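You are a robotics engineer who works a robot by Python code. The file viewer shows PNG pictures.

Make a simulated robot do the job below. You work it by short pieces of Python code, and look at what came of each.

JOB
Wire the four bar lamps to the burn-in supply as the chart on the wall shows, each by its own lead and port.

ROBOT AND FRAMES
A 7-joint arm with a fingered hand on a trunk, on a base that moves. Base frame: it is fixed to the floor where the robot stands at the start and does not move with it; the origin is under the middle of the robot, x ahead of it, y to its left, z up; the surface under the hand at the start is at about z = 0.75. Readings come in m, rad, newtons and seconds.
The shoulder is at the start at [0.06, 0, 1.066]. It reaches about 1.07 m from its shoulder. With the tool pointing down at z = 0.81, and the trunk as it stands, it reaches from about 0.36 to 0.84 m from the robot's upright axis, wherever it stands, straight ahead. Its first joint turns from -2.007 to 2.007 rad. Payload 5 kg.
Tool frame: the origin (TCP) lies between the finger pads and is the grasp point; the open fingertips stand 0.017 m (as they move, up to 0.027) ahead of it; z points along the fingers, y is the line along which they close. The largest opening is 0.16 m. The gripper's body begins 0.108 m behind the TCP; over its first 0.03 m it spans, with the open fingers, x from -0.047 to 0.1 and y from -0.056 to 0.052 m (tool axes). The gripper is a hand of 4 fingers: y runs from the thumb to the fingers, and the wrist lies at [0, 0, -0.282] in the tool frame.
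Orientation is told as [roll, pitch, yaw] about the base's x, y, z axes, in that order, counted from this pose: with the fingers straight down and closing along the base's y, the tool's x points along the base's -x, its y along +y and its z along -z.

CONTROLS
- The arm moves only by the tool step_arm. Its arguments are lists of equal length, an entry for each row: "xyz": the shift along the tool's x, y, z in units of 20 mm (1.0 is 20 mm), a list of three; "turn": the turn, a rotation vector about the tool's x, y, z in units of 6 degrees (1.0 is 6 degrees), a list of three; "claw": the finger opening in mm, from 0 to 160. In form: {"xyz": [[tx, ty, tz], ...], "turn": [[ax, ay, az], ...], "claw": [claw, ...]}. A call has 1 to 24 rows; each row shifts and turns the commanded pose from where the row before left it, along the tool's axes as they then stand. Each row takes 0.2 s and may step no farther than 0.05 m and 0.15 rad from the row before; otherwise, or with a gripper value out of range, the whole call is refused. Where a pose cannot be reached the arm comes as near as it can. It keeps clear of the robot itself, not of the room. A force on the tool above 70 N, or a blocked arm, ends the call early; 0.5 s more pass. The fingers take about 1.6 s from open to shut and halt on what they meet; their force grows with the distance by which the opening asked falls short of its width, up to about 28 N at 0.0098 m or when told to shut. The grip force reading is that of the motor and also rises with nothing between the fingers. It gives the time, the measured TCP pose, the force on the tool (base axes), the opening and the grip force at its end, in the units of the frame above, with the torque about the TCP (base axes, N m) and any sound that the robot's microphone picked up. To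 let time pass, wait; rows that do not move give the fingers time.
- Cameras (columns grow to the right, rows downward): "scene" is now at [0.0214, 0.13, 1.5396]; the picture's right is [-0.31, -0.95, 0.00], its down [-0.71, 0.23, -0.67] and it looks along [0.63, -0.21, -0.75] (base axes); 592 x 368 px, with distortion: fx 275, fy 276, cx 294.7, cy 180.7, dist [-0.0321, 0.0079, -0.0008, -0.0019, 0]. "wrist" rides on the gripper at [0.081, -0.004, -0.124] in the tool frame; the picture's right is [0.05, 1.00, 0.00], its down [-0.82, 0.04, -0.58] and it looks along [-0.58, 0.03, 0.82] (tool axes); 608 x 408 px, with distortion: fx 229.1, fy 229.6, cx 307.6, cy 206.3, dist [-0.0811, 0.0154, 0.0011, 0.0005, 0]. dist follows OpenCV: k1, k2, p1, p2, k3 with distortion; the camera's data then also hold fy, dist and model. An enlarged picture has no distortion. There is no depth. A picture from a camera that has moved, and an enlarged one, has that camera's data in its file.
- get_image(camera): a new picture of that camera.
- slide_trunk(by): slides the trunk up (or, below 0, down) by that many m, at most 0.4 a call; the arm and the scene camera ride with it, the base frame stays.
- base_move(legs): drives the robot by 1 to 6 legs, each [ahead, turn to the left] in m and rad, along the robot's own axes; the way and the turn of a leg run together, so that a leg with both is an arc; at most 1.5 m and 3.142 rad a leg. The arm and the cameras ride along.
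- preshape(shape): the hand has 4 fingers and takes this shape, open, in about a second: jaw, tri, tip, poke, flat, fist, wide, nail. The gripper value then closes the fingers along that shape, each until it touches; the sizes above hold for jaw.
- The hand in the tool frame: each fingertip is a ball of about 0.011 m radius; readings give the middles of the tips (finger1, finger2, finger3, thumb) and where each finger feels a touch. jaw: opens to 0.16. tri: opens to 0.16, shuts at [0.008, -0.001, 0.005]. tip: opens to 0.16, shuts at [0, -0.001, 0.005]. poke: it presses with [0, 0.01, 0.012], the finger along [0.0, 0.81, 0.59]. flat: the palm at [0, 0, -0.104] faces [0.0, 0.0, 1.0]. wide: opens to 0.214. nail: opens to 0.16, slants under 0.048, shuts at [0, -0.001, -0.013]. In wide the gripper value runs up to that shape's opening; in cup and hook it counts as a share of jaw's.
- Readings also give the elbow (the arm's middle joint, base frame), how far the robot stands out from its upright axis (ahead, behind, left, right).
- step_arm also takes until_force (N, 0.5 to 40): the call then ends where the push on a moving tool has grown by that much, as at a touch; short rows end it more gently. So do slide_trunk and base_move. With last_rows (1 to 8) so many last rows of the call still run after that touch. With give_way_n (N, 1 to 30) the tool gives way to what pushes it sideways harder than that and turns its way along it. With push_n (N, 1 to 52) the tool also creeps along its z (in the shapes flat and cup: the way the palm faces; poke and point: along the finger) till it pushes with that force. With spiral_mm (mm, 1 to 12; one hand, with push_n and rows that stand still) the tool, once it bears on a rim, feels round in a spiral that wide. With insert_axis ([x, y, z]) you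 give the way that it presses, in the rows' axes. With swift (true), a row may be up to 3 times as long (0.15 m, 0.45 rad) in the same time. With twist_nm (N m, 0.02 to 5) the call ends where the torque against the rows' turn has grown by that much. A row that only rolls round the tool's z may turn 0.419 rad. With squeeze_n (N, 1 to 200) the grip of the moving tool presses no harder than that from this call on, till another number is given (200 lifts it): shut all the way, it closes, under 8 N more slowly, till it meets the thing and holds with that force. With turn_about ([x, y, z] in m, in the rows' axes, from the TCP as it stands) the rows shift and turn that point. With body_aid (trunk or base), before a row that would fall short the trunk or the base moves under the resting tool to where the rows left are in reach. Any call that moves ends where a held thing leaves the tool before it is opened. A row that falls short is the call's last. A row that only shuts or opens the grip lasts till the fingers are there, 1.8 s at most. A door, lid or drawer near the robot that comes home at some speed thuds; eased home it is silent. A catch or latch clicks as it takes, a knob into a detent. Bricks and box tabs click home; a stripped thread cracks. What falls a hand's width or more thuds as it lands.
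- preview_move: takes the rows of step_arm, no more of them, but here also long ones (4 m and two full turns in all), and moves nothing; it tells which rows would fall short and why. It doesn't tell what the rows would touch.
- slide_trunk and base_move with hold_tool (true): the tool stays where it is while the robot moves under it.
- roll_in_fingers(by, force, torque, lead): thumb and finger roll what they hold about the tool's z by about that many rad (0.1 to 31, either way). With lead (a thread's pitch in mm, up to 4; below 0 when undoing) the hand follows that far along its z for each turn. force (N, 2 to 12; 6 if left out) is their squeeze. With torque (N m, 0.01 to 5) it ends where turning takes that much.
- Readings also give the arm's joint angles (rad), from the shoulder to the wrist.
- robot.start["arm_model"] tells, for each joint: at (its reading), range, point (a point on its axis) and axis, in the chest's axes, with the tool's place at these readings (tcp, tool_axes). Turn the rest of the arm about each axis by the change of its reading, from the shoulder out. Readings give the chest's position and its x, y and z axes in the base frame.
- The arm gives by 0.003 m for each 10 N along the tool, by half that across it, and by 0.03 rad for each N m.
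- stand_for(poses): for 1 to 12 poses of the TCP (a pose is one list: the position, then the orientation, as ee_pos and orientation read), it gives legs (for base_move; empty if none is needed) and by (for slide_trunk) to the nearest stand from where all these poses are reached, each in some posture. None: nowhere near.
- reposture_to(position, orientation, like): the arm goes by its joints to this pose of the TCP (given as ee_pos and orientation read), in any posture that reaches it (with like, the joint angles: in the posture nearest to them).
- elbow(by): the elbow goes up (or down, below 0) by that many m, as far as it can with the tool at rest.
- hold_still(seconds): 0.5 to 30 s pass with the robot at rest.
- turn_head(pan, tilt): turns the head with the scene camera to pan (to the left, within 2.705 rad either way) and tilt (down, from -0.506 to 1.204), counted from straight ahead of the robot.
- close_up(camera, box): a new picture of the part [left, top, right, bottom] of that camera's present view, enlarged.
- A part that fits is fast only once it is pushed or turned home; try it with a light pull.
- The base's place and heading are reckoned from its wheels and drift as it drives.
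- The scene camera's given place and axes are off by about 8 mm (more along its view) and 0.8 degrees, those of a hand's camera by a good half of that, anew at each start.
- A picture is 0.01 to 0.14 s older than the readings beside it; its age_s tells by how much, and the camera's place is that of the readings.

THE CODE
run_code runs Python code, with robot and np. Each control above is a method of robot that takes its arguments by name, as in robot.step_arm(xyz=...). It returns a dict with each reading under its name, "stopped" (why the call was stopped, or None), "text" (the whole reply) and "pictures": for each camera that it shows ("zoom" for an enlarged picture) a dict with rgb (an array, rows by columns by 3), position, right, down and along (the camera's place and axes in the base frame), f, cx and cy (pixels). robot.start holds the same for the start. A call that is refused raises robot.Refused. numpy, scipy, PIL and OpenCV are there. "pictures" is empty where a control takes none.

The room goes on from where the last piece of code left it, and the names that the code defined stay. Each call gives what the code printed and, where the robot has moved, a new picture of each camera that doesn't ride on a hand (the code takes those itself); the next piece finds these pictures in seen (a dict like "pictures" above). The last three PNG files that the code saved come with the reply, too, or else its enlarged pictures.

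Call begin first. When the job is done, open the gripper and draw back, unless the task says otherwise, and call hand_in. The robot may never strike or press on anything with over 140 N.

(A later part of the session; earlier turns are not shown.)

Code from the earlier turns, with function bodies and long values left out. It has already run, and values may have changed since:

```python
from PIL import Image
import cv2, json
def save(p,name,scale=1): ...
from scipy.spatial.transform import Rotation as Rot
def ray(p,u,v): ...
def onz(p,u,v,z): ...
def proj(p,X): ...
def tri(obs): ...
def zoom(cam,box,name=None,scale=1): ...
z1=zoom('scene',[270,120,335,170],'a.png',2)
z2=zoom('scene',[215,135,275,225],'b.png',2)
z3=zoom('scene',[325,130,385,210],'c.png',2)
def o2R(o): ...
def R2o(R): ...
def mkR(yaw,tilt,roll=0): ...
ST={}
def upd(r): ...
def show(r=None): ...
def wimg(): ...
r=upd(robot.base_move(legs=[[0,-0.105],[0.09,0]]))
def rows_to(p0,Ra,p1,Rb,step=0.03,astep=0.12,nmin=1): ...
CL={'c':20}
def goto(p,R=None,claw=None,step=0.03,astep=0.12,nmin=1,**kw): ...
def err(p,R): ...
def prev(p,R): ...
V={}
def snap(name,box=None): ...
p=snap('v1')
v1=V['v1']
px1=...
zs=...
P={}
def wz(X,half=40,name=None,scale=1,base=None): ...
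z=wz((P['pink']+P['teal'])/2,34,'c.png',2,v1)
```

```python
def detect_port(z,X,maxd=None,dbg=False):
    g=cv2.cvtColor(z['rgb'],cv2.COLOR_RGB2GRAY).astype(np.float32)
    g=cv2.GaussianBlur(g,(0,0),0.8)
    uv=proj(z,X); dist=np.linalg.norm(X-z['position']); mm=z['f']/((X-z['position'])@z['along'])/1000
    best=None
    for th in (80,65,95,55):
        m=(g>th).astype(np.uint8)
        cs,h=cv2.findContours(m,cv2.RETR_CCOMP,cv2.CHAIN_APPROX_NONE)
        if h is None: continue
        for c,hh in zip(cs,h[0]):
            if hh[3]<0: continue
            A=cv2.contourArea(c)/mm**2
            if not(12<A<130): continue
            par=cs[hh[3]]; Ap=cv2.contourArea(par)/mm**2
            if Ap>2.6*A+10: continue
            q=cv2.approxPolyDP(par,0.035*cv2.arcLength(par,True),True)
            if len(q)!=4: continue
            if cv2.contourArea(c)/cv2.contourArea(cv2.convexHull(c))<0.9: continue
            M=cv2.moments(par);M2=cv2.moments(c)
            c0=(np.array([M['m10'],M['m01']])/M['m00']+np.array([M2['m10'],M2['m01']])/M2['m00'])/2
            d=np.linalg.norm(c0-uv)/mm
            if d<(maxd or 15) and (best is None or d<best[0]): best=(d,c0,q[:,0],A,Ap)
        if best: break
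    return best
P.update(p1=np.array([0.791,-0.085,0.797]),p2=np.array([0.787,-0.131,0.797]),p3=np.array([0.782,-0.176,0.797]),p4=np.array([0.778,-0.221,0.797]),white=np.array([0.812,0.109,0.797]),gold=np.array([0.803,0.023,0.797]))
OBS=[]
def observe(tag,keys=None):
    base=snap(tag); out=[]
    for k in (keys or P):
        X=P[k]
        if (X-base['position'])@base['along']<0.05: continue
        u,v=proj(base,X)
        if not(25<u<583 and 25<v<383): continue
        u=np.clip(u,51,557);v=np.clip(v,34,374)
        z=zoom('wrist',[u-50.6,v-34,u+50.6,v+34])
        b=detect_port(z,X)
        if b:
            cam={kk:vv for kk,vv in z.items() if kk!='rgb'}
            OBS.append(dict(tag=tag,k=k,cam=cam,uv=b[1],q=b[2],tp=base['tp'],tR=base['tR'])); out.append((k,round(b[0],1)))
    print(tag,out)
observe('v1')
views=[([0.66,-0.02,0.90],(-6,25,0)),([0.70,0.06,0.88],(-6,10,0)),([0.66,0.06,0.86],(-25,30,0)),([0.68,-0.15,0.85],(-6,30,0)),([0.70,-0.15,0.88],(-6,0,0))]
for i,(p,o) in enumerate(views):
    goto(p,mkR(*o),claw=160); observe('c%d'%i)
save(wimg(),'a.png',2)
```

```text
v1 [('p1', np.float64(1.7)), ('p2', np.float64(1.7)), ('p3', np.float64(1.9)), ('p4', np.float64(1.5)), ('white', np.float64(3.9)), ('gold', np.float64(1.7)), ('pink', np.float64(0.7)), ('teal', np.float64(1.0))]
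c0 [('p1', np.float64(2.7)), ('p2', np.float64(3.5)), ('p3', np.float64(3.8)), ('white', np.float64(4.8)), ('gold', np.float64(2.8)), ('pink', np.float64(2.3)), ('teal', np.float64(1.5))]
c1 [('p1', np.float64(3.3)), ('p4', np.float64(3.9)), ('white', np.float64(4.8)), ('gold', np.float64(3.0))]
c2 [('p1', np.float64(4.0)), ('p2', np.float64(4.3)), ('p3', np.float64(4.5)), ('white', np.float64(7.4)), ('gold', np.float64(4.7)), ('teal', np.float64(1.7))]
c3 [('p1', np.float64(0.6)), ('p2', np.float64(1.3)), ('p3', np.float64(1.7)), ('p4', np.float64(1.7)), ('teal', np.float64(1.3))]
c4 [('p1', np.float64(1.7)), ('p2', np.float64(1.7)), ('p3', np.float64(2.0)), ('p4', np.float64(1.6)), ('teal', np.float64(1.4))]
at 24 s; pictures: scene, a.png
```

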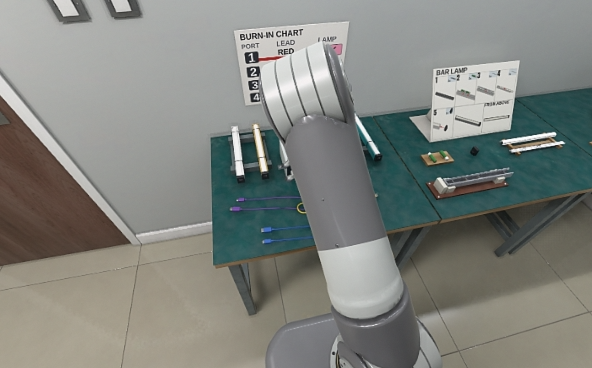

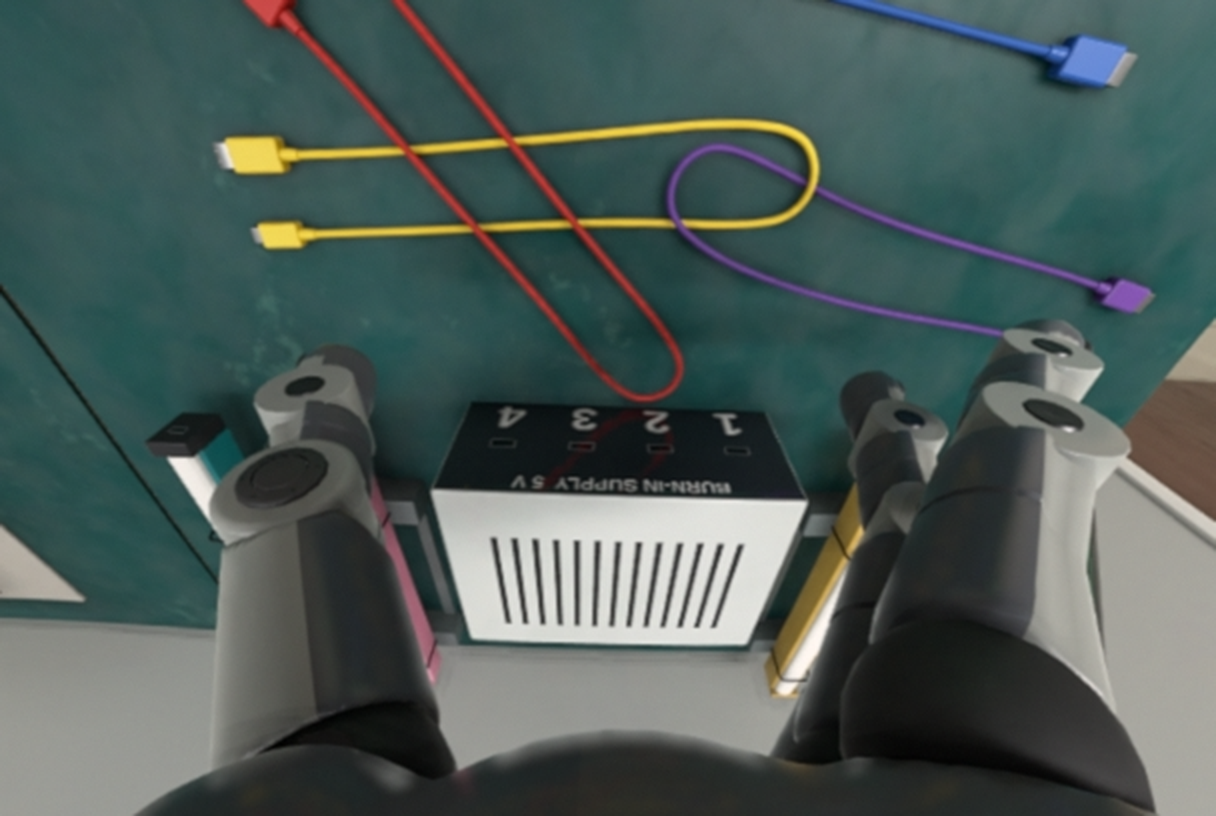

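```python
views=[([0.66,-0.28,0.88],(-6,25,0)),([0.67,-0.37,0.85],(-6,30,0)),([0.68,-0.37,0.89],(25,10,0)),([0.68,-0.30,0.90],(-45,10,0)),([0.66,-0.20,0.92],(-6,20,-20)),([0.66,-0.12,0.92],(-6,20,20)),([0.66,-0.12,0.88],(40,15,0)),([0.66,-0.12,0.88],(-6,42,0))]
for i,(p,o) in enumerate(views):
    t=prev(p,mkR(*o))
    if not t.startswith('every'): print('skip',i,t); continue
    goto(p,mkR(*o),claw=160); observe('d%d'%i); print(ST['r']['joint angles'],ST['r']['robot x, y, heading'],ST['r']['chest position'])
from scipy.optimize import least_squares
keys=list(P)
def camfix(cam,d):
    C=np.array([cam['right'],cam['down'],cam['along']]).T
    U,_,Vt=np.linalg.svd(C); C=U@Vt
    C2=C@Rot.from_rotvec(d[3:6]).as_matrix()
    c=dict(cam); c['position']=np.array(cam['position'])+C@d[:3]; c['right'],c['down'],c['along']=C2.T
    return c
def resid(x):
    out=[]
    for o in OBS:
        X=x[6+3*keys.index(o['k']):][:3]; c=camfix(o['cam'],x[:6])
        out+=list((proj(c,X)-o['uv'])/c['f']*((X-c['position'])@c['along'])*1000)
    return np.array(out+list(x[:3]/0.01*0.3)+list(x[3:6]/0.02*0.3))
x0=np.r_[np.zeros(6),np.concatenate([P[k] for k in keys])]
s=least_squares(resid,x0,loss='soft_l1',f_scale=0.7,x_scale=0.001)
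D=s.x[:6]; print(D[:3]*1000,np.degrees(D[3:])); rr=resid(s.x)[:-6].reshape(-1,2); print(rr.std(0))
for i,k in enumerate(keys): print(k,s.x[6+3*i:9+3*i].round(4))
for tag in dict.fromkeys(o['tag'] for o in OBS):
    m=[i for i,o in enumerate(OBS) if o['tag']==tag]; print(tag,rr[m].mean(0).round(2),rr[m].std(0).round(2))
```

```text
d0 [('p1', np.float64(1.4)), ('p3', np.float64(1.1)), ('p4', np.float64(0.9)), ('pink', np.float64(2.0)), ('teal', np.float64(1.3))]
[0.024, 0.433, -0.504, 2.054, -2.039, -0.55, 0.436] [0.0867, -0.01, -0.105] [0.089, -0.0098, 1.0666]
d1 [('pink', np.float64(5.9)), ('teal', np.float64(4.5))]
[0.302, 0.576, -0.393, 1.922, -1.782, -0.613, 0.106] [0.0867, -0.01, -0.105] [0.0891, -0.0098, 1.0666]
d2 [('p1', np.float64(3.4)), ('p2', np.float64(2.5)), ('p3', np.float64(2.9)), ('p4', np.float64(2.4)), ('pink', np.float64(4.6)), ('teal', np.float64(3.2))]
[0.192, 0.703, -0.529, 1.518, -2.227, -1.166, 0.421] [0.0867, -0.01, -0.105] [0.0891, -0.0098, 1.0666]
d3 [('p1', np.float64(2.2)), ('p2', np.float64(1.0)), ('p3', np.float64(1.6)), ('p4', np.float64(1.4)), ('pink', np.float64(3.8)), ('teal', np.float64(3.7))]
[-0.262, 0.663, -0.85, 1.723, -2.271, -0.997, 1.705] [0.0867, -0.01, -0.105] [0.0891, -0.0097, 1.0664]
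d4 [('p2', np.float64(3.3)), ('p3', np.float64(3.3)), ('p4', np.float64(2.7)), ('pink', np.float64(1.6)), ('teal', np.float64(1.6))]
[-0.916, 0.552, -1.185, 2.138, -2.519, -0.48, 1.222] [0.0867, -0.01, -0.105] [0.089, -0.0095, 1.0669]
d5 [('p1', np.float64(2.2)), ('p2', np.float64(2.7)), ('p3', np.float64(3.0)), ('p4', np.float64(2.8)), ('white', np.float64(3.6)), ('gold', np.float64(2.3)), ('pink', np.float64(1.0))]
[-0.305, 0.382, -0.731, 2.072, -1.862, -1.012, 0.696] [0.0867, -0.01, -0.105] [0.0902, -0.0096, 1.0658]
d6 [('p1', np.float64(2.5)), ('p2', np.float64(2.2)), ('p3', np.float64(2.5)), ('p4', np.float64(2.1)), ('white', np.float64(3.0)), ('gold', np.float64(2.2))]
[-0.38, 0.475, -0.71, 1.995, -2.117, -0.939, 0.199] [0.0867, -0.01, -0.105] [0.0903, -0.0097, 1.0658]
d7 [('p1', np.float64(1.6)), ('p2', np.float64(2.6)), ('p3', np.float64(2.7)), ('p4', np.float64(2.5)), ('white', np.float64(5.2)), ('gold', np.float64(2.8)), ('pink', np.float64(1.8)), ('teal', np.float64(1.3))]
[-0.536, 0.337, -0.728, 2.461, -0.585, -0.492, -0.752] [0.0867, -0.01, -0.105] [0.0902, -0.0096, 1.0663]
[ 2.34268911  0.95528155 -0.83254907] [ 0.28522178 -0.19981281 -0.12474153]
[0.65423632 0.417865  ]
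p1 [ 0.7946 -0.0824  0.7952]
p2 [ 0.7903 -0.1281  0.7951]
p3 [ 0.7856 -0.1737  0.7953]
p4 [ 0.7803 -0.2194  0.7961]
white [0.8156 0.1171 0.7942]
gold [0.8065 0.0278 0.7945]
pink [ 0.7694 -0.3299  0.7958]
teal [ 0.7599 -0.419   0.7962]
v1 [0.53 0.33] [0.11 0.12]
c0 [0.18 0.11] [0.13 0.19]
c1 [ 1.11 -0.58] [0.3  0.02]
c2 [-0.16  0.3 ] [0.25 0.07]
c3 [-0.3  -0.08] [0.46 0.13]
c4 [-0.32  0.42] [0.4  0.08]
d0 [-0.79  0.1 ] [0.29 0.19]
d1 [0.98 0.1 ] [0.03 0.02]
d2 [-0.33 -0.01] [0.2  0.09]
d3 [ 0.71 -0.38] [0.45 0.08]
d4 [ 0.27 -0.74] [0.24 0.32]
d5 [-0.81 -0.35] [0.23 0.06]
d6 [ 0.62 -0.38] [0.28 0.18]
d7 [-0.65  0.61] [0.26 0.19]
at 42 s; pictures: scene, 179_zoom.png, 180_zoom.png, 181_zoom.png
```

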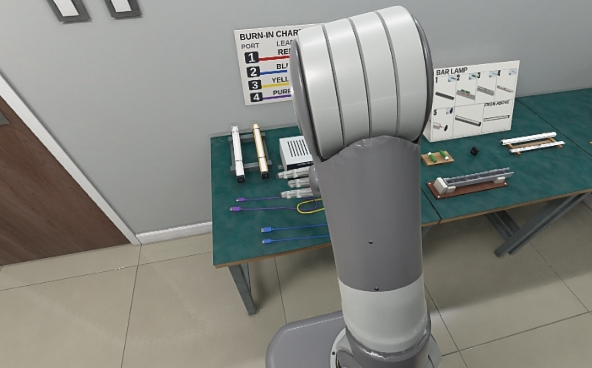

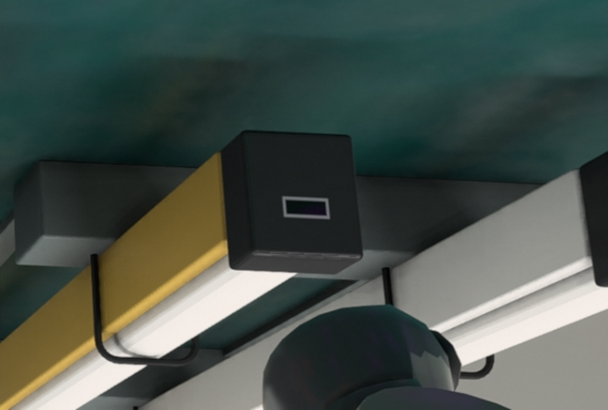

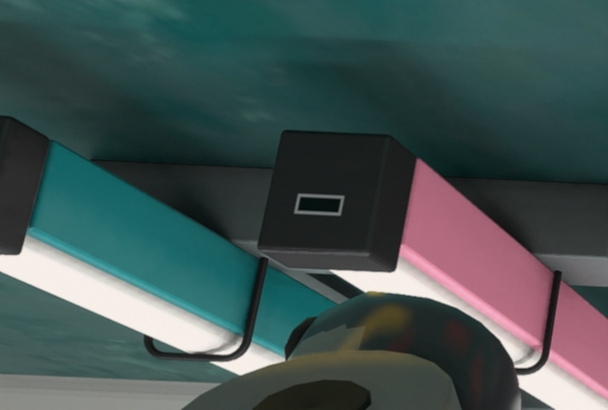

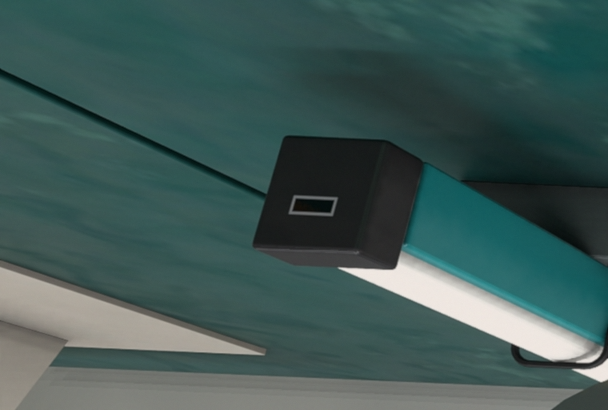

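```python
for i,k in enumerate(keys): P[k]=s.x[6+3*i:9+3*i].copy()
A=np.array([P[k] for k in keys]); fit=np.polyfit(A[:,1],A[:,0],1); YAW=-np.degrees(np.arctan(fit[0])); print(YAW, (A[:,0]-np.polyval(fit,A[:,1]))*1000)
U=np.array([np.cos(np.radians(YAW)),np.sin(np.radians(YAW)),0]); W=np.array([-U[1],U[0],0]); Z=np.array([0,0,1.])
O=(P['p2']+P['p3'])/2; O[2]=0
def T(u,w,z): return O+U*u+W*w+Z*z
def iT(X): return np.array([(X-O)@U,(X-O)@W,X[2]])
for k in keys: print(k,iT(P[k]).round(4))
def wimgc(): 
    return camfix(wimg(),D)
def wzc(X,half=34,name=None,scale=1):
    b=wimgc(); u,v=proj(b,X); u=np.clip(u,half*1.49,608-half*1.49); v=np.clip(v,half,408-half)
    z=camfix(zoom('wrist',[u-half*1.49,v-half,u+half*1.49,v+half]),D)
    if name: save(z,name,scale)
    return z
def ortho(p,u0,u1,w0,w1,z,res=0.0005):
    us=np.arange(u1,u0,-res); ws=np.arange(w1,w0,-res)
    UU,WW=np.meshgrid(us,ws,indexing='ij')
    X=O+UU[...,None]*U+WW[...,None]*W+Z*z-p['position']
    c=np.stack([X@p['right'],X@p['down'],X@p['along']],-1); x=c[...,0]/c[...,2]; y=c[...,1]/c[...,2]
    bad=(c[...,2]<=0)|(x*x+y*y>4)
    if 'dist' in p:
        k1,k2,p1,p2,k3=p['dist']; r2=x*x+y*y; s=1+k1*r2+k2*r2*r2
        x,y=x*s+2*p1*x*y+p2*(r2+2*x*x), y*s+p1*(r2+2*y*y)+2*p2*x*y
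    mx=(p['f']*x+p['cx']).astype(np.float32); my=(p.get('fy',p['f'])*y+p['cy']).astype(np.float32); mx[bad]=-10
    return cv2.remap(p['rgb'],mx,my,cv2.INTER_CUBIC)
def grid(im,u1,w1,res,step=0.05):
    im=im.copy(); H,Wd=im.shape[:2]
    for u in np.arange(np.floor(u1/step)*step,u1-H*res,-step):
        y=int(round((u1-u)/res)); cv2.line(im,(0,y),(12,y),(255,255,255),1); cv2.putText(im,'%.2f'%u,(14,y+4),0,0.4,(255,255,255),1)
        for w in np.arange(np.floor(w1/step)*step,w1-Wd*res,-step): cv2.circle(im,(int(round((w1-w)/res)),y),1,(255,255,255),-1)
    for w in np.arange(np.floor(w1/step)*step,w1-Wd*res,-step):
        x=int(round((w1-w)/res)); cv2.line(im,(x,H-12),(x,H),(255,255,255),1); cv2.putText(im,'%.2f'%w,(x-16,H-14),0,0.4,(255,255,255),1)
    return im
def overview(name='a.png',box=(-0.34,0.08,-0.38,0.42)):
    z=camfix(zoom('wrist',[90,0,530,220]),D)
    b=wimgc(); a=ortho(b,*box,0.753,0.0006); c=ortho(z,*box,0.753,0.0006); m=cv2.erode((c.sum(2)>0).astype(np.uint8),np.ones((7,7)))>0; a[m]=c[m]
    Image.fromarray(grid(a,box[1],box[3],0.0006)).save(name)
goto(T(-0.08,0.03,0.98),mkR(YAW,0),claw=160); snap('o'); show(); print(ST['r']['joint angles'])
overview()
```

```text
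-5.927083313361259 [-0.25375682  0.15278541  0.13684142 -0.36039624 -0.041818    0.18832594
  0.19742414 -0.01940584]
p1 [-4.000e-04  6.880e-02  7.952e-01]
p2 [0.     0.023  0.7951]
p3 [-0.     -0.023   0.7953]
p4 [-5.000e-04 -6.890e-02  7.961e-01]
white [-2.000e-04  2.694e-01  7.942e-01]
gold [0.     0.1796 0.7945]
pink [ 1.000e-04 -1.799e-01  7.958e-01]
teal [-2.000e-04 -2.696e-01  7.962e-01]
t 46.9 p [0.7092, -0.1139, 0.9797] o [ 0.  -0.2 -6.4] F [-0.2, -0.4, 0.4] T [0.02, -0.04, 0.01] w 0.1587 gf 0.1 stop None
[0.436, 0.471, 0.487, 1.595, -0.613, 1.333, -1.833]
at 47 s; pictures: scene, a.png
```

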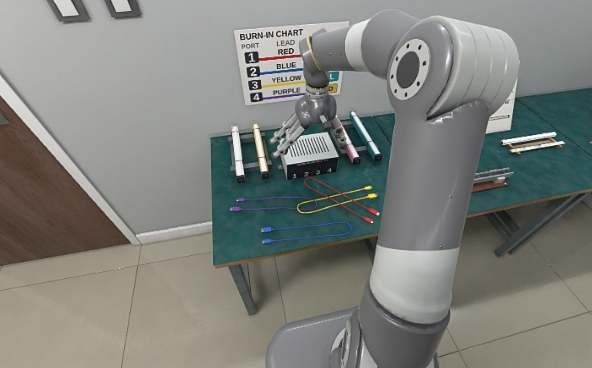

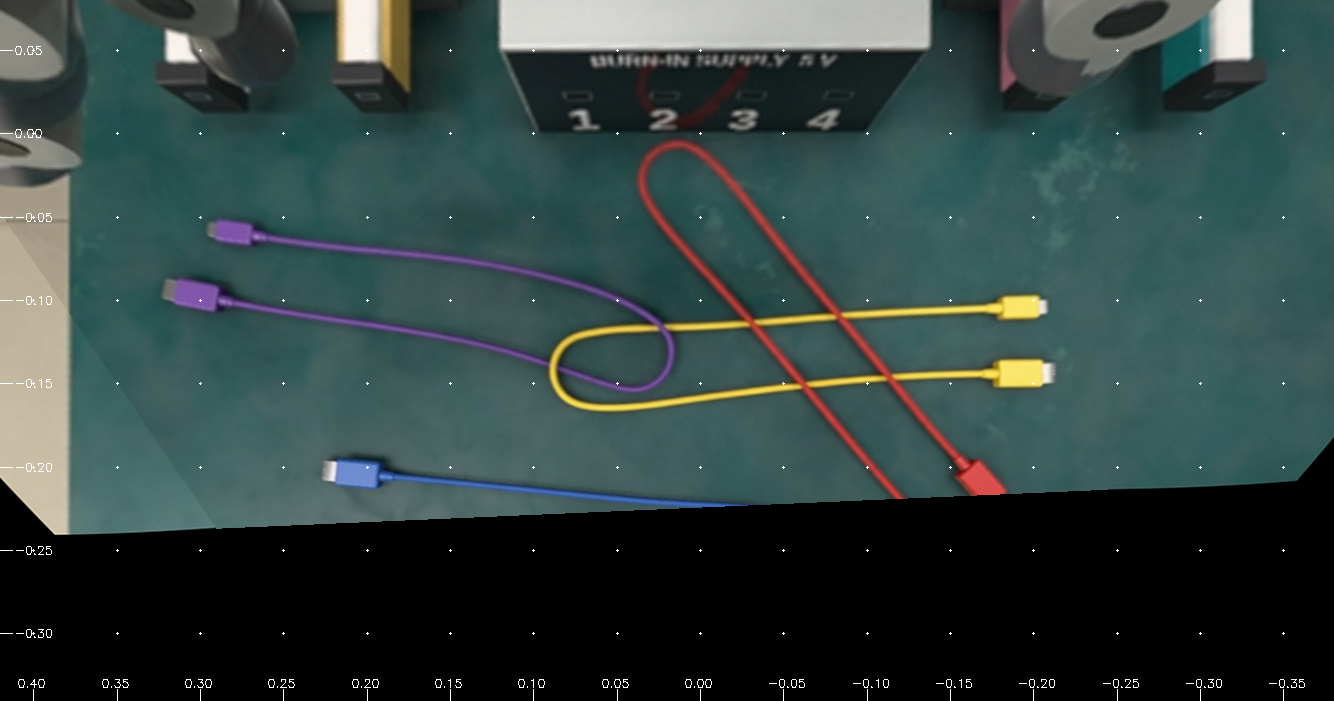

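```python
goto(T(-0.19,0.03,0.98),mkR(YAW,-5),claw=160); snap('o'); overview()
r=upd(robot.preshape(shape='tip'))
goto(T(-0.16,0.20,0.86),mkR(YAW,15),claw=30); show(); print(ST['r']['fingertips'],ST['r']['joint angles'])
goto(T(-0.22,0.20,0.82),mkR(YAW,25),claw=30); snap('o'); show(); print(ST['r']['fingertips'],ST['r']['joint angles'])
save(wimg(),'b.png',2)
zb=wzc(T(-0.225,0.205,0.755),55,'c.png',2)
```

```text
t 51.9 p [0.6488, 0.065, 0.8615] o [  0.3 -14.6  -6.3] F [-0.2, 0.2, 0.4] T [-0.01, -0.01, 0.02] w 0.0413 gf 0.4 stop None
[[0.0302, 0.1199, -0.0111], [0.0003, 0.0263, 0.0069], [-0.0297, 0.1215, -0.0102], [0.0005, -0.0391, 0.0042]] [0.08, 0.361, 0.435, 2.143, -0.648, 0.548, -0.963]
t 54.1 p [0.5914, 0.0689, 0.8216] o [ -0.1 -25.2  -5.7] F [0.0, -0.7, 0.4] T [-0.03, -0.02, 0.0] w 0.0303 gf 0.1 stop None
[[0.0294, 0.1228, -0.0129], [-0.0001, 0.026, 0.0055], [-0.0297, 0.1242, -0.0154], [-0.0003, -0.0284, 0.0039]] [-0.454, 0.297, -0.058, 2.457, -1.744, 0.175, 0.452]
at 54 s; pictures: scene, a.png, b.png, c.png
```

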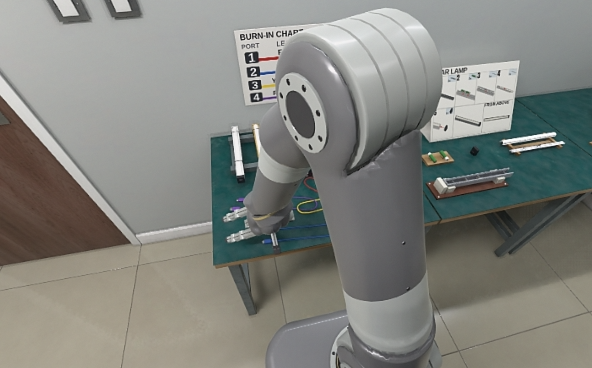

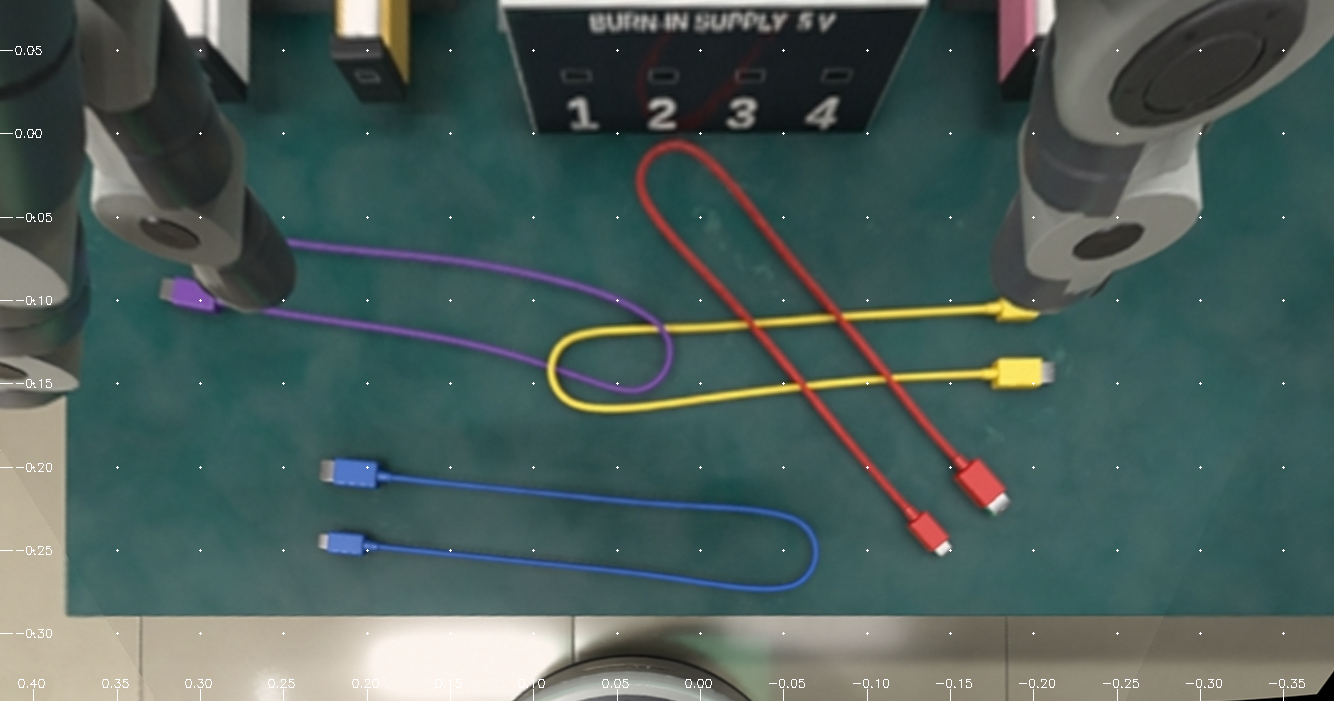

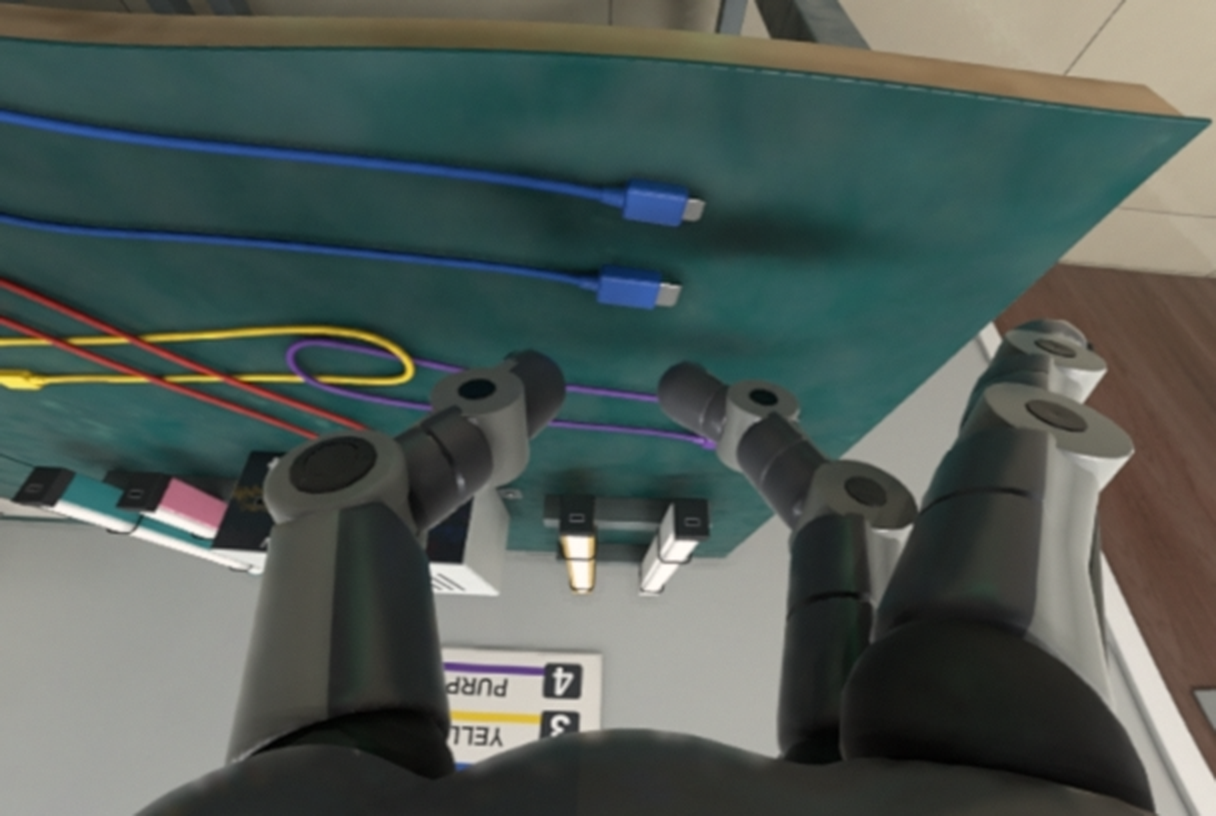

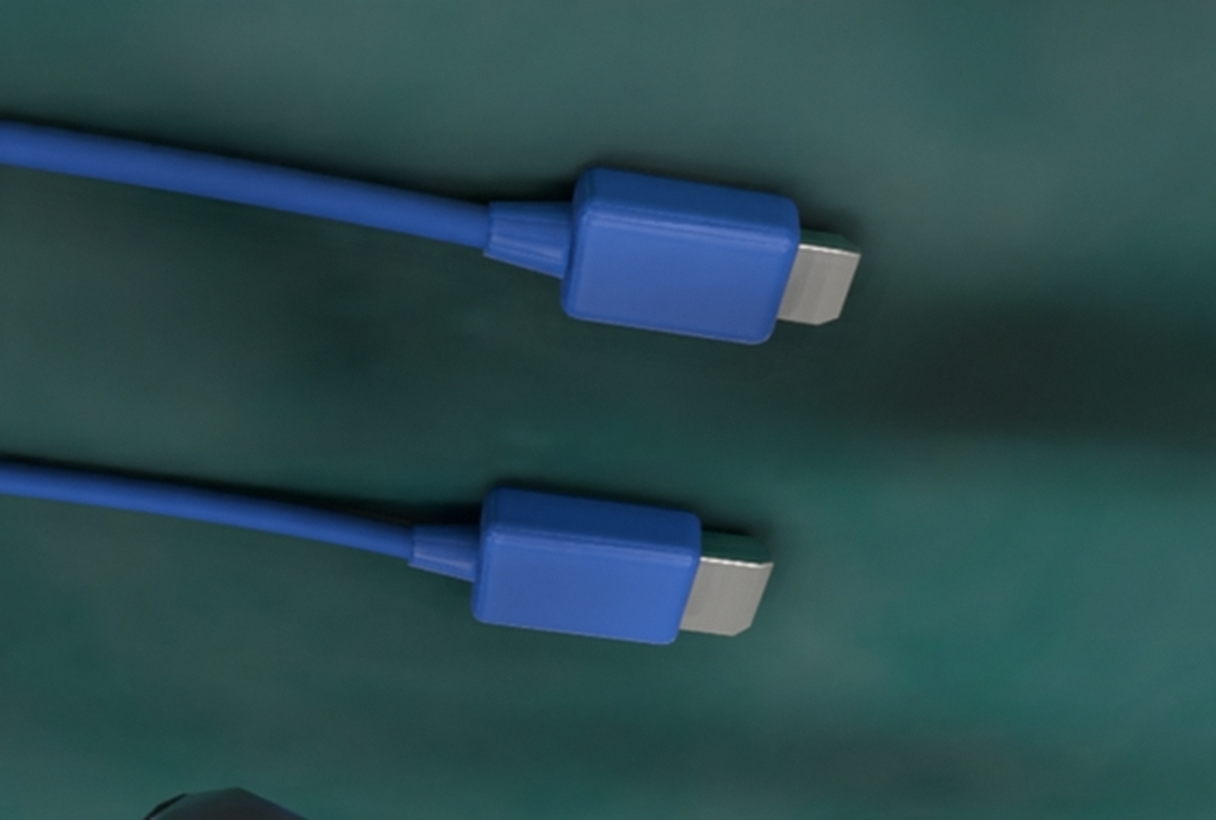

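```python
def q(p,u,v,z,s=2): return iT(onz(p,u/s-.5+.5/s,v/s-.5+.5/s,z))
for name,pts,h in [('A',[(482,528),(700,551),(472,623),(677,645),(773,565),(750,628),(412,546)],0.008),('C',[(575,208),(800,238),(562,315),(770,346),(860,254),(838,318),(488,228)],0.0065)]:
    print(name)
    for u,v in pts: print((q(zb,u,v,0.7505+h)*1000).round(1))
for u,v in [(492,487),(700,513),(590,166),(795,197)]: print('bot',(q(zb,u,v,0.7505)*1000).round(1))
print(iT(zb['position']))
# supply corners on plane u=0
def onu(p,u,v,uu=0):
    o,d=ray(p,u,v); t=(uu-(o-O)@U)/(d@U); return iT(o+d*t)
c=camfix(V['d7'],D)
im=Image.fromarray(c['rgb']).resize((1216,816),Image.LANCZOS); im.save('a.png')
c4=camfix(V['c4'],D)
for u,v in [(432,489),(807,501),(470,403),(769,411)]: print(onu(c4,u/2-.25,v/2-.25).round(4))
for o in OBS:
    if o['tag'] in('c3','d1'):
        c=camfix(o['cam'],D); pts=np.array([onu(c,*a) for a in o['q']]); print(o['k'],(np.ptp(pts,axis=0)*1000).round(1))
```

```text
A
[-212.4  191.9  758.5]
[-210.7  217.2  758.5]
[-196.9  190.9  758.5]
[-195.   216.5  758.5]
[-209.2  226.   758.5]
[-198.6  225.   758.5]
[-209.   183.8  758.5]
C
[-251.5  199.9  757. ]
[-249.8  221.6  757. ]
[-239.9  199.4  757. ]
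[-237.7  220.8  757. ]
[-248.5  227.6  757. ]
[-241.4  227.   757. ]
[-248.9  191.7  757. ]
bot [-211.3  192.7  750.5]
bot [-209.1  217.6  750.5]
bot [-251.6  201.2  750.5]
bot [-249.7  221.4  750.5]
[-0.34602584  0.19578362  0.899085  ]
[-0.     -0.0981  0.8341]
[-0.      0.0983  0.8337]
[-0.     -0.0987  0.7545]
[0.    0.101 0.75 ]
p1 [ 0.  14.9  7.3]
p2 [ 0.  14.7  7.2]
p3 [ 0.  14.7  7. ]
p4 [ 0.  14.9  7.3]
teal [ 0.  10.4  4.8]
pink [ 0.  10.5  5. ]
teal [ 0.  10.8  5. ]
at 54 s; pictures: a.png
```

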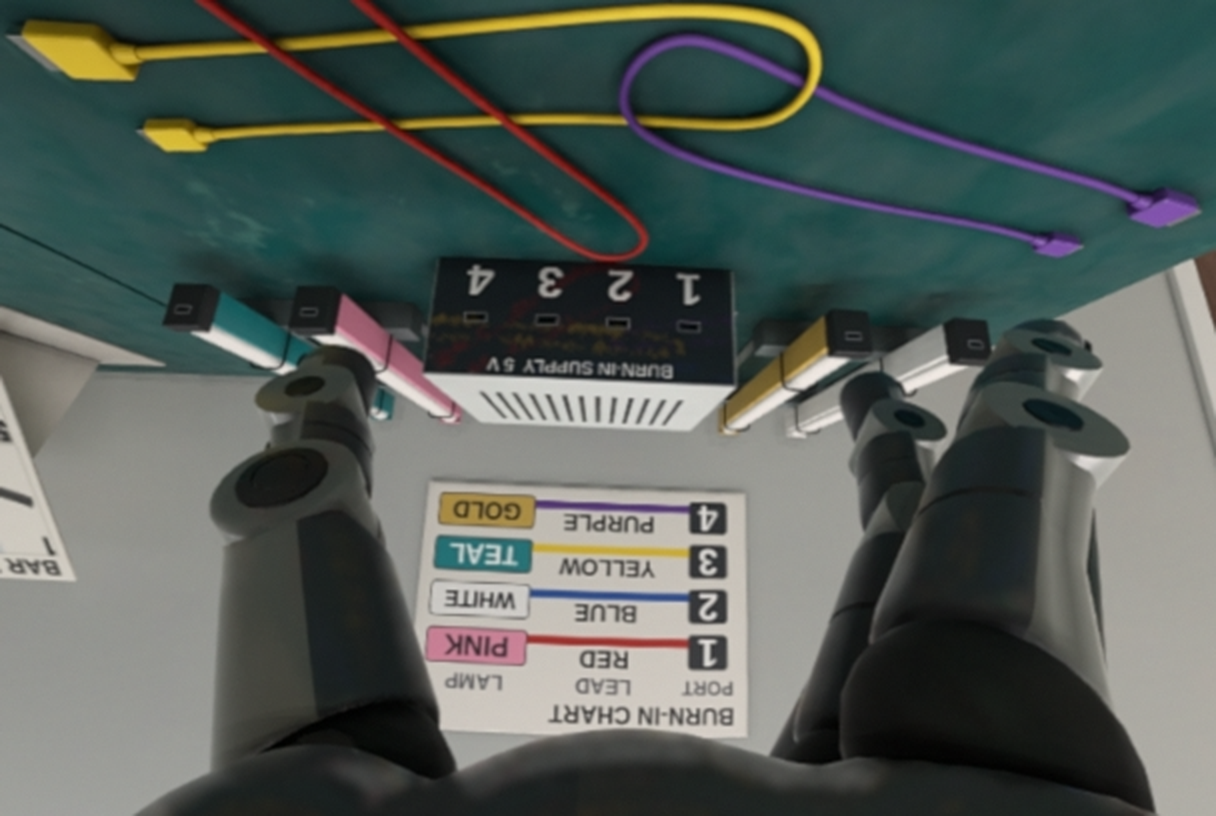

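```python
ZT=0.7505
DIM=dict(A=dict(L=0.026,W=0.016,H=0.008,nl=0.0095,nw=0.012,nh=0.0045),C=dict(L=0.022,W=0.0125,H=0.007,nl=0.0065,nw=0.0083,nh=0.0026))
def cmask(rgb,col):
    hsv=cv2.cvtColor(cv2.GaussianBlur(rgb,(0,0),0.7),cv2.COLOR_RGB2HSV); h,s_,v=[hsv[...,i].astype(int) for i in range(3)]
    if col=='blue': m=(h>=103)&(h<=120)&(s_>85)&(v>55)
    if col=='red': m=((h<=8)|(h>=170))&(s_>90)&(v>55)
    if col=='yellow': m=(h>=18)&(h<=36)&(s_>90)&(v>75)
    if col=='purple': m=(h>=123)&(h<=150)&(s_>70)&(v>50)
    return cv2.morphologyEx(m.astype(np.uint8),cv2.MORPH_CLOSE,np.ones((3,3)))
_s=np.array([[np.cos(a)*np.cos(b),np.sin(a)*np.cos(b),np.sin(b)] for a in np.arange(0,6.28,np.pi/6) for b in np.linspace(-np.pi/2,np.pi/2,7)])
def model(kind):
    d=DIM[kind]; r=0.0013   # origin: middle of the body's front face; x toward the nose, z up
    body=np.concatenate([np.array([x,y,z])+r*_s for x in(-d['L']+r,-r) for y in(-d['W']/2+r,d['W']/2-r) for z in(-d['H']/2+r,d['H']/2-r)])
    an=np.arange(0,6.28,np.pi/8)
    cone=np.concatenate([np.c_[0*an+x,rr*np.cos(an),rr*np.sin(an)] for x,rr in((-d['L'],0.003),(-d['L']-0.008,0.0023))])
    nose=np.array([[x,y*(d['nw']/2-c),z*(d['nh']/2-c)] for x,c in((0,0),(d['nl']-0.0015,0),(d['nl'],0.0006)) for y in(-1,1) for z in(-1,1)])
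    return body,cone,nose
def projN(p,X):
    X=X-p['position']; zc=X@p['along']; return np.c_[p['f']*(X@p['right'])/zc+p['cx'],p['f']*(X@p['down'])/zc+p['cy']]
from scipy.spatial import ConvexHull
def hulls(p,kind,pos,Rp): return [ConvexHull(projN(p,m@Rp.T+pos)) for m in model(kind)]
def sdist(h,pts): return (pts@h.equations[:,:2].T+h.equations[:,2]).max(1)
def overlay(p,kind,pos,Rp,scale=2,extra=None):
    im=np.array(Image.fromarray(p['rgb']).resize((p['rgb'].shape[1]*scale,p['rgb'].shape[0]*scale),Image.LANCZOS))
    for h in hulls(p,kind,pos,Rp):
        cv2.polylines(im,[(((h.points[h.vertices]+.5)*scale-.5)*16).astype(np.int32)],True,(0,255,0),1,cv2.LINE_AA,4)
    for X in (extra or []):
        u,v=(proj(p,X)+.5)*scale-.5; cv2.drawMarker(im,(int(round(u)),int(round(v))),(255,0,255),cv2.MARKER_CROSS,12,1)
    return im
def Rz(a): return Rot.from_euler('z',a).as_matrix()
def contour_pts(p,col):
    m=cmask(p['rgb'],col); cs,_=cv2.findContours(m,cv2.RETR_EXTERNAL,cv2.CHAIN_APPROX_NONE)
    cs=[c[:,0] for c in cs if cv2.contourArea(c)>150]
    pts=np.concatenate(cs).astype(float); H_,W_=m.shape
    return pts[(pts[:,0]>1)&(pts[:,0]<W_-2)&(pts[:,1]>1)&(pts[:,1]<H_-2)]
def fit_generic(p,col,kind,pose,x0,prior=None,gates=(5,2.5,1.2,0.6),pts=None):
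    pts=contour_pts(p,col) if pts is None else pts; x=np.array(x0,float)
    def dd(x,pts):
        pos,Rp=pose(x); hb,hc,_=hulls(p,kind,pos,Rp); mm=p['f']/((pos-p['position'])@p['along'])/1000
        return (np.minimum(sdist(hb,pts),sdist(hc,pts))+0.5)/mm
    for g in gates:
        sel=pts[np.abs(dd(x,pts))<g][::2]
        f=lambda x: np.r_[dd(x,sel),(x-np.array(x0))*(prior if prior is not None else 1e-3)]
        x=least_squares(f,x,loss='cauchy',f_scale=g/4,diff_step=None,max_nfev=30).x
    e=dd(x,pts); e=e[np.abs(e)<0.6]
    return x,len(e),float(e.std())
def fit_table(p,col,kind,uw,ang):
    b=T(uw[0],uw[1],ZT+DIM[kind]['H']/2)
    pose=lambda x:(b+(U*x[0]+W*x[1])/1000,Rz(np.radians(YAW+ang+x[2])))
    x,n,e=fit_generic(p,col,kind,pose,[0,0,0]); pos,Rp=pose(x)
    print(col,kind,'front at',iT(pos).round(4),'ang',round(ang+x[2],1),'n',n,'rms',round(e,2))
    return pos,Rp,ang+x[2]
pa=fit_table(zb,'blue','A',(-0.203,0.217),86); pc=fit_table(zb,'blue','C',(-0.244,0.221),86)
im=overlay(zb,'A',*pa[:2]); im2=overlay(zb,'C',*pc[:2]); im[:400]=im2[:400]; Image.fromarray(im).save('a.png')
def prevpath(poses):
    p0,Ra=ST['p'],ST['R']; X=[];Tn=[];idx=[]
    for p,R in poses:
        x,t=rows_to(p0,Ra,np.array(p,float),R,0.25,0.7); X+=x;Tn+=t; p0,Ra=np.array(p,float),R; idx.append(len(X))
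    return str(idx)+robot.preview_move(xyz=X,turn=Tn,claw=[CL['c']]*len(X))['text']
print(prevpath([(T(-0.2,0.2,0.85),mkR(YAW+86,35)),(T(-0.2,0.2,0.76),mkR(YAW+86,35)),(T(-0.2,0.2,0.85),mkR(YAW+86,35)),(T(-0.03,0.02,0.8),mkR(YAW,35))]))
print(prevpath([(T(-0.2,0.0,0.88),mkR(YAW,30)),(T(-0.21,-0.17,0.85),mkR(YAW-137,30)),(T(-0.21,-0.17,0.76),mkR(YAW-137,30))]))
```

```text
blue A front at [-0.2019  0.217   0.7545] ang 84.8 n 371 rms 0.13
blue C front at [-0.2441  0.2213  0.754 ] ang 84.6 n 330 rms 0.23
[3, 4, 5, 8]every row is in reach
fingertips at the last pose, as now bent (base frame): [[0.739, -0.003, 0.79], [0.764, -0.103, 0.792], [0.787, -0.007, 0.826], [0.757, -0.156, 0.794]]
[1, 5, 6]every row is in reach
fingertips at the last pose, as now bent (base frame): [[0.659, -0.377, 0.754], [0.573, -0.321, 0.752], [0.619, -0.408, 0.785], [0.541, -0.277, 0.754]]
at 54 s; pictures: scene, a.png
```

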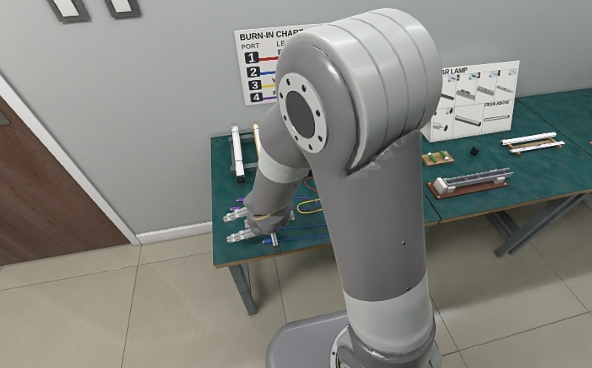

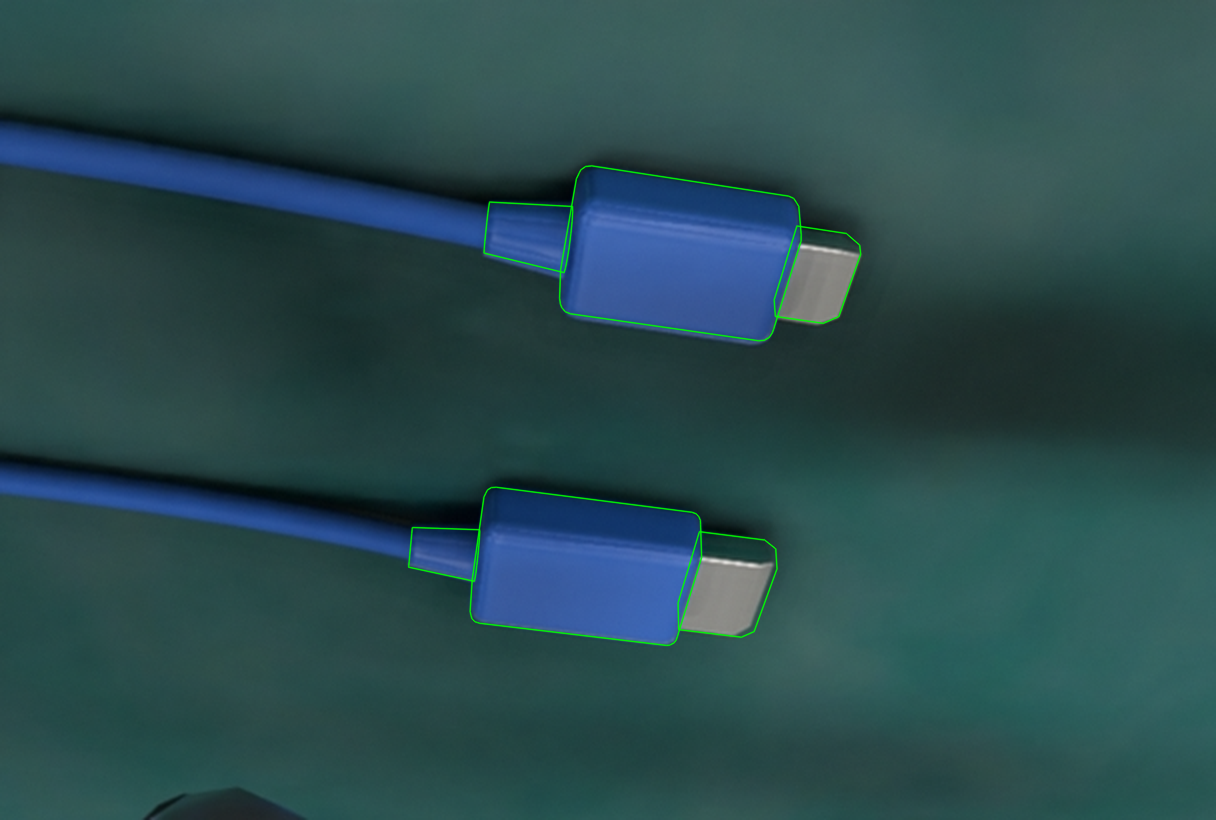

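```python
DIM['C']['W']=0.013; DIM['A']['nl']=0.009
PIN=np.array([0,-0.001,0.005])
def tcp_for(pinch,R): return pinch-R@PIN
goto(T(-0.2,0.1,0.88),mkR(YAW,30),claw=24)
goto(T(-0.19,-0.15,0.86),mkR(YAW-70,30))
R=mkR(YAW-137,30)
goto(tcp_for(T(-0.20,-0.16,0.80),R),R); snap('o'); show(); print(ST['r']['joint angles'],ST['r']['fingertips'])
save(wimg(),'a.png',2)
z=wzc(T(-0.21,-0.168,0.755),40)
pa=fit_table(z,'red','A',(-0.22,-0.177),-138)
Image.fromarray(overlay(z,'A',*pa[:2])).save('b.png')
```

```text
t 61.2 p [0.5752, -0.2868, 0.8029] o [-1.000e-01 -3.000e+01 -1.429e+02] F [0.7, 0.1, 0.1] T [0.05, -0.01, 0.01] w 0.0234 gf 0.1 stop None
[-0.031, 0.77, -0.346, 1.717, -0.555, 1.161, 0.407] [[0.0296, 0.125, -0.0152], [0.0002, 0.0219, 0.0062], [-0.0295, 0.1248, -0.015], [-0.0005, -0.0256, 0.004]]
red A front at [-0.2204 -0.1749  0.7545] ang -138.2 n 463 rms 0.18
at 61 s; pictures: scene, a.png, b.png
```

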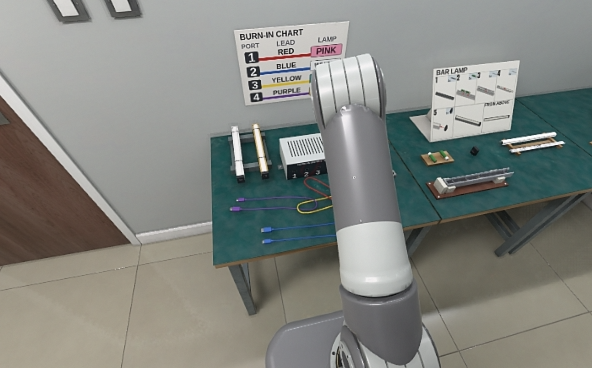

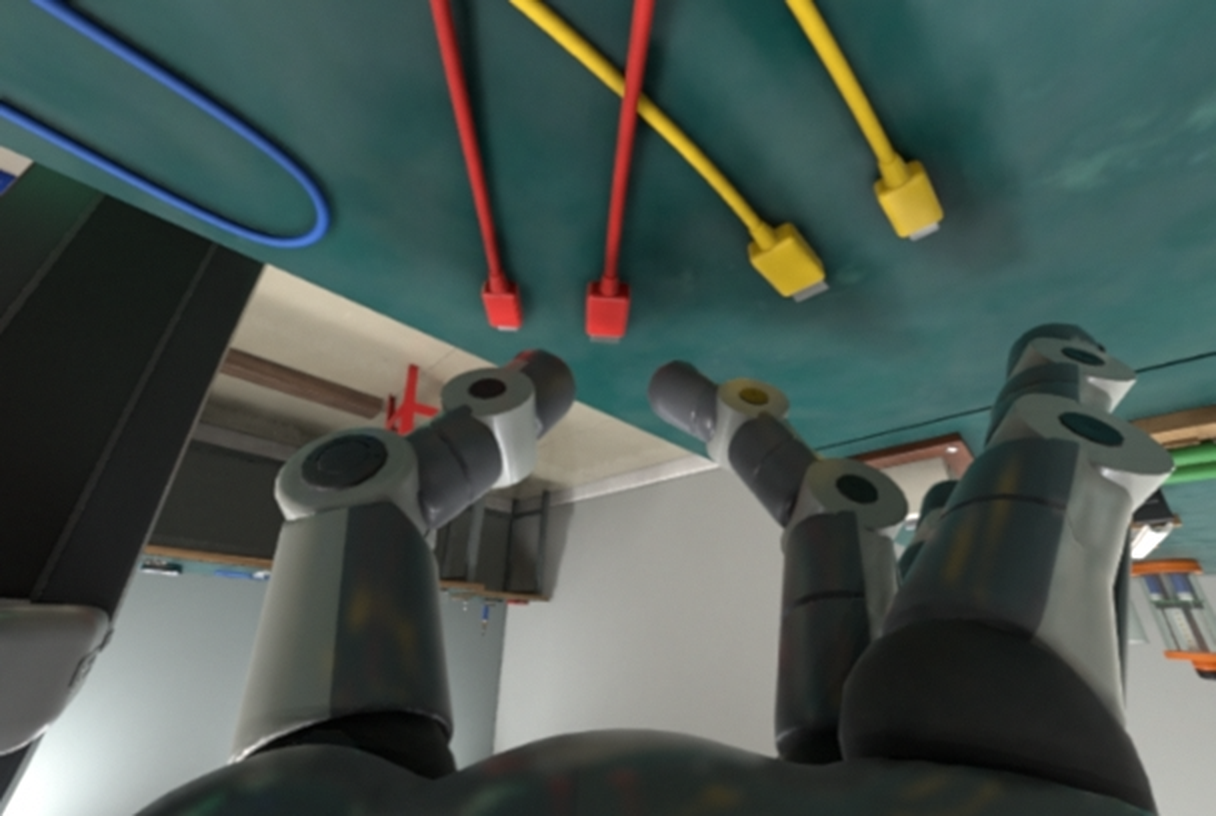

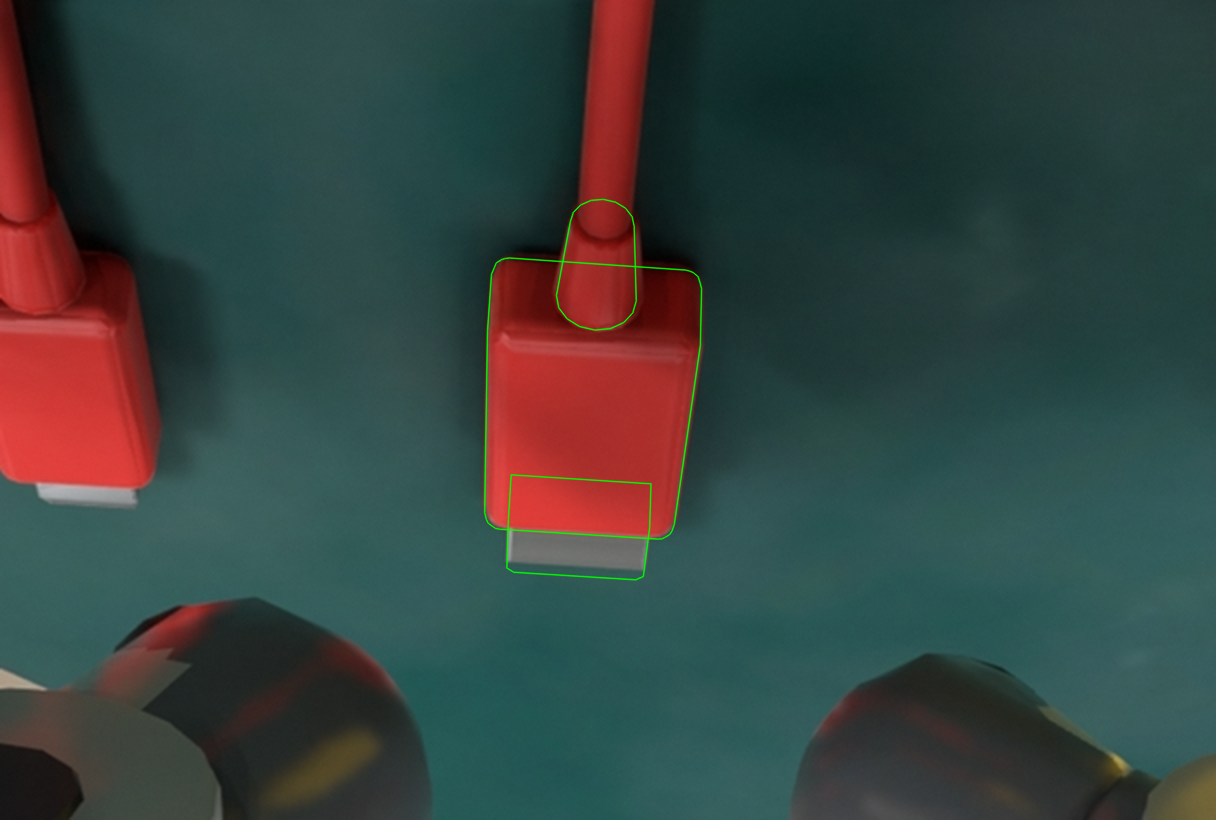

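```python
PIN=np.array([0,-0.0017,0.005]); TILT=40; ROLL=3
def tips():
    return np.array(ST['r']['fingertips'])@ST['R'].T+ST['p']
def settle(p,R,n=2,tol=0.0006):
    for i in range(n):
        e,a=err(p,R)
        if np.abs(e).max()<tol*1000 and np.abs(a).max()<0.3: break
        goto(p,R)
def pre_pick(pl,g,h=0.012,claw=24,tilt=None):
    pos,Rp,ang=pl; R=mkR(YAW+ang,tilt or TILT,ROLL)
    c=pos-Rp[:,0]*g; c[2]=ZT+0.011+h
    p=tcp_for(c,R); goto(p,R,claw=claw,step=0.015); snap('o'); settle(p,R); snap('o'); print('err',*err(p,R)); return p,R
p,R=pre_pick(pa,0.019,0.012); print(np.array([iT(t) for t in tips()]).round(4))
z=wzc(pa[0]-pa[1][:,0]*0.015,45)
pa2=fit_table(z,'red','A',iT(pa[0]),pa[2])
Image.fromarray(overlay(z,'A',*pa2[:2],extra=[tips()[1],tips()[3]])).save('a.png')
save(wimg(),'b.png',2)
```

```text
err [ 0.6 -1.3  0.3] [ 0.15 -0.11 -0.04]
[[-0.0922 -0.2304  0.7753]
 [-0.1897 -0.181   0.7737]
 [-0.1262 -0.2607  0.813 ]
 [-0.2219 -0.146   0.7739]]
red A front at [-0.2204 -0.1757  0.7545] ang -138.2 n 359 rms 0.17
at 64 s; pictures: scene, a.png, b.png
```

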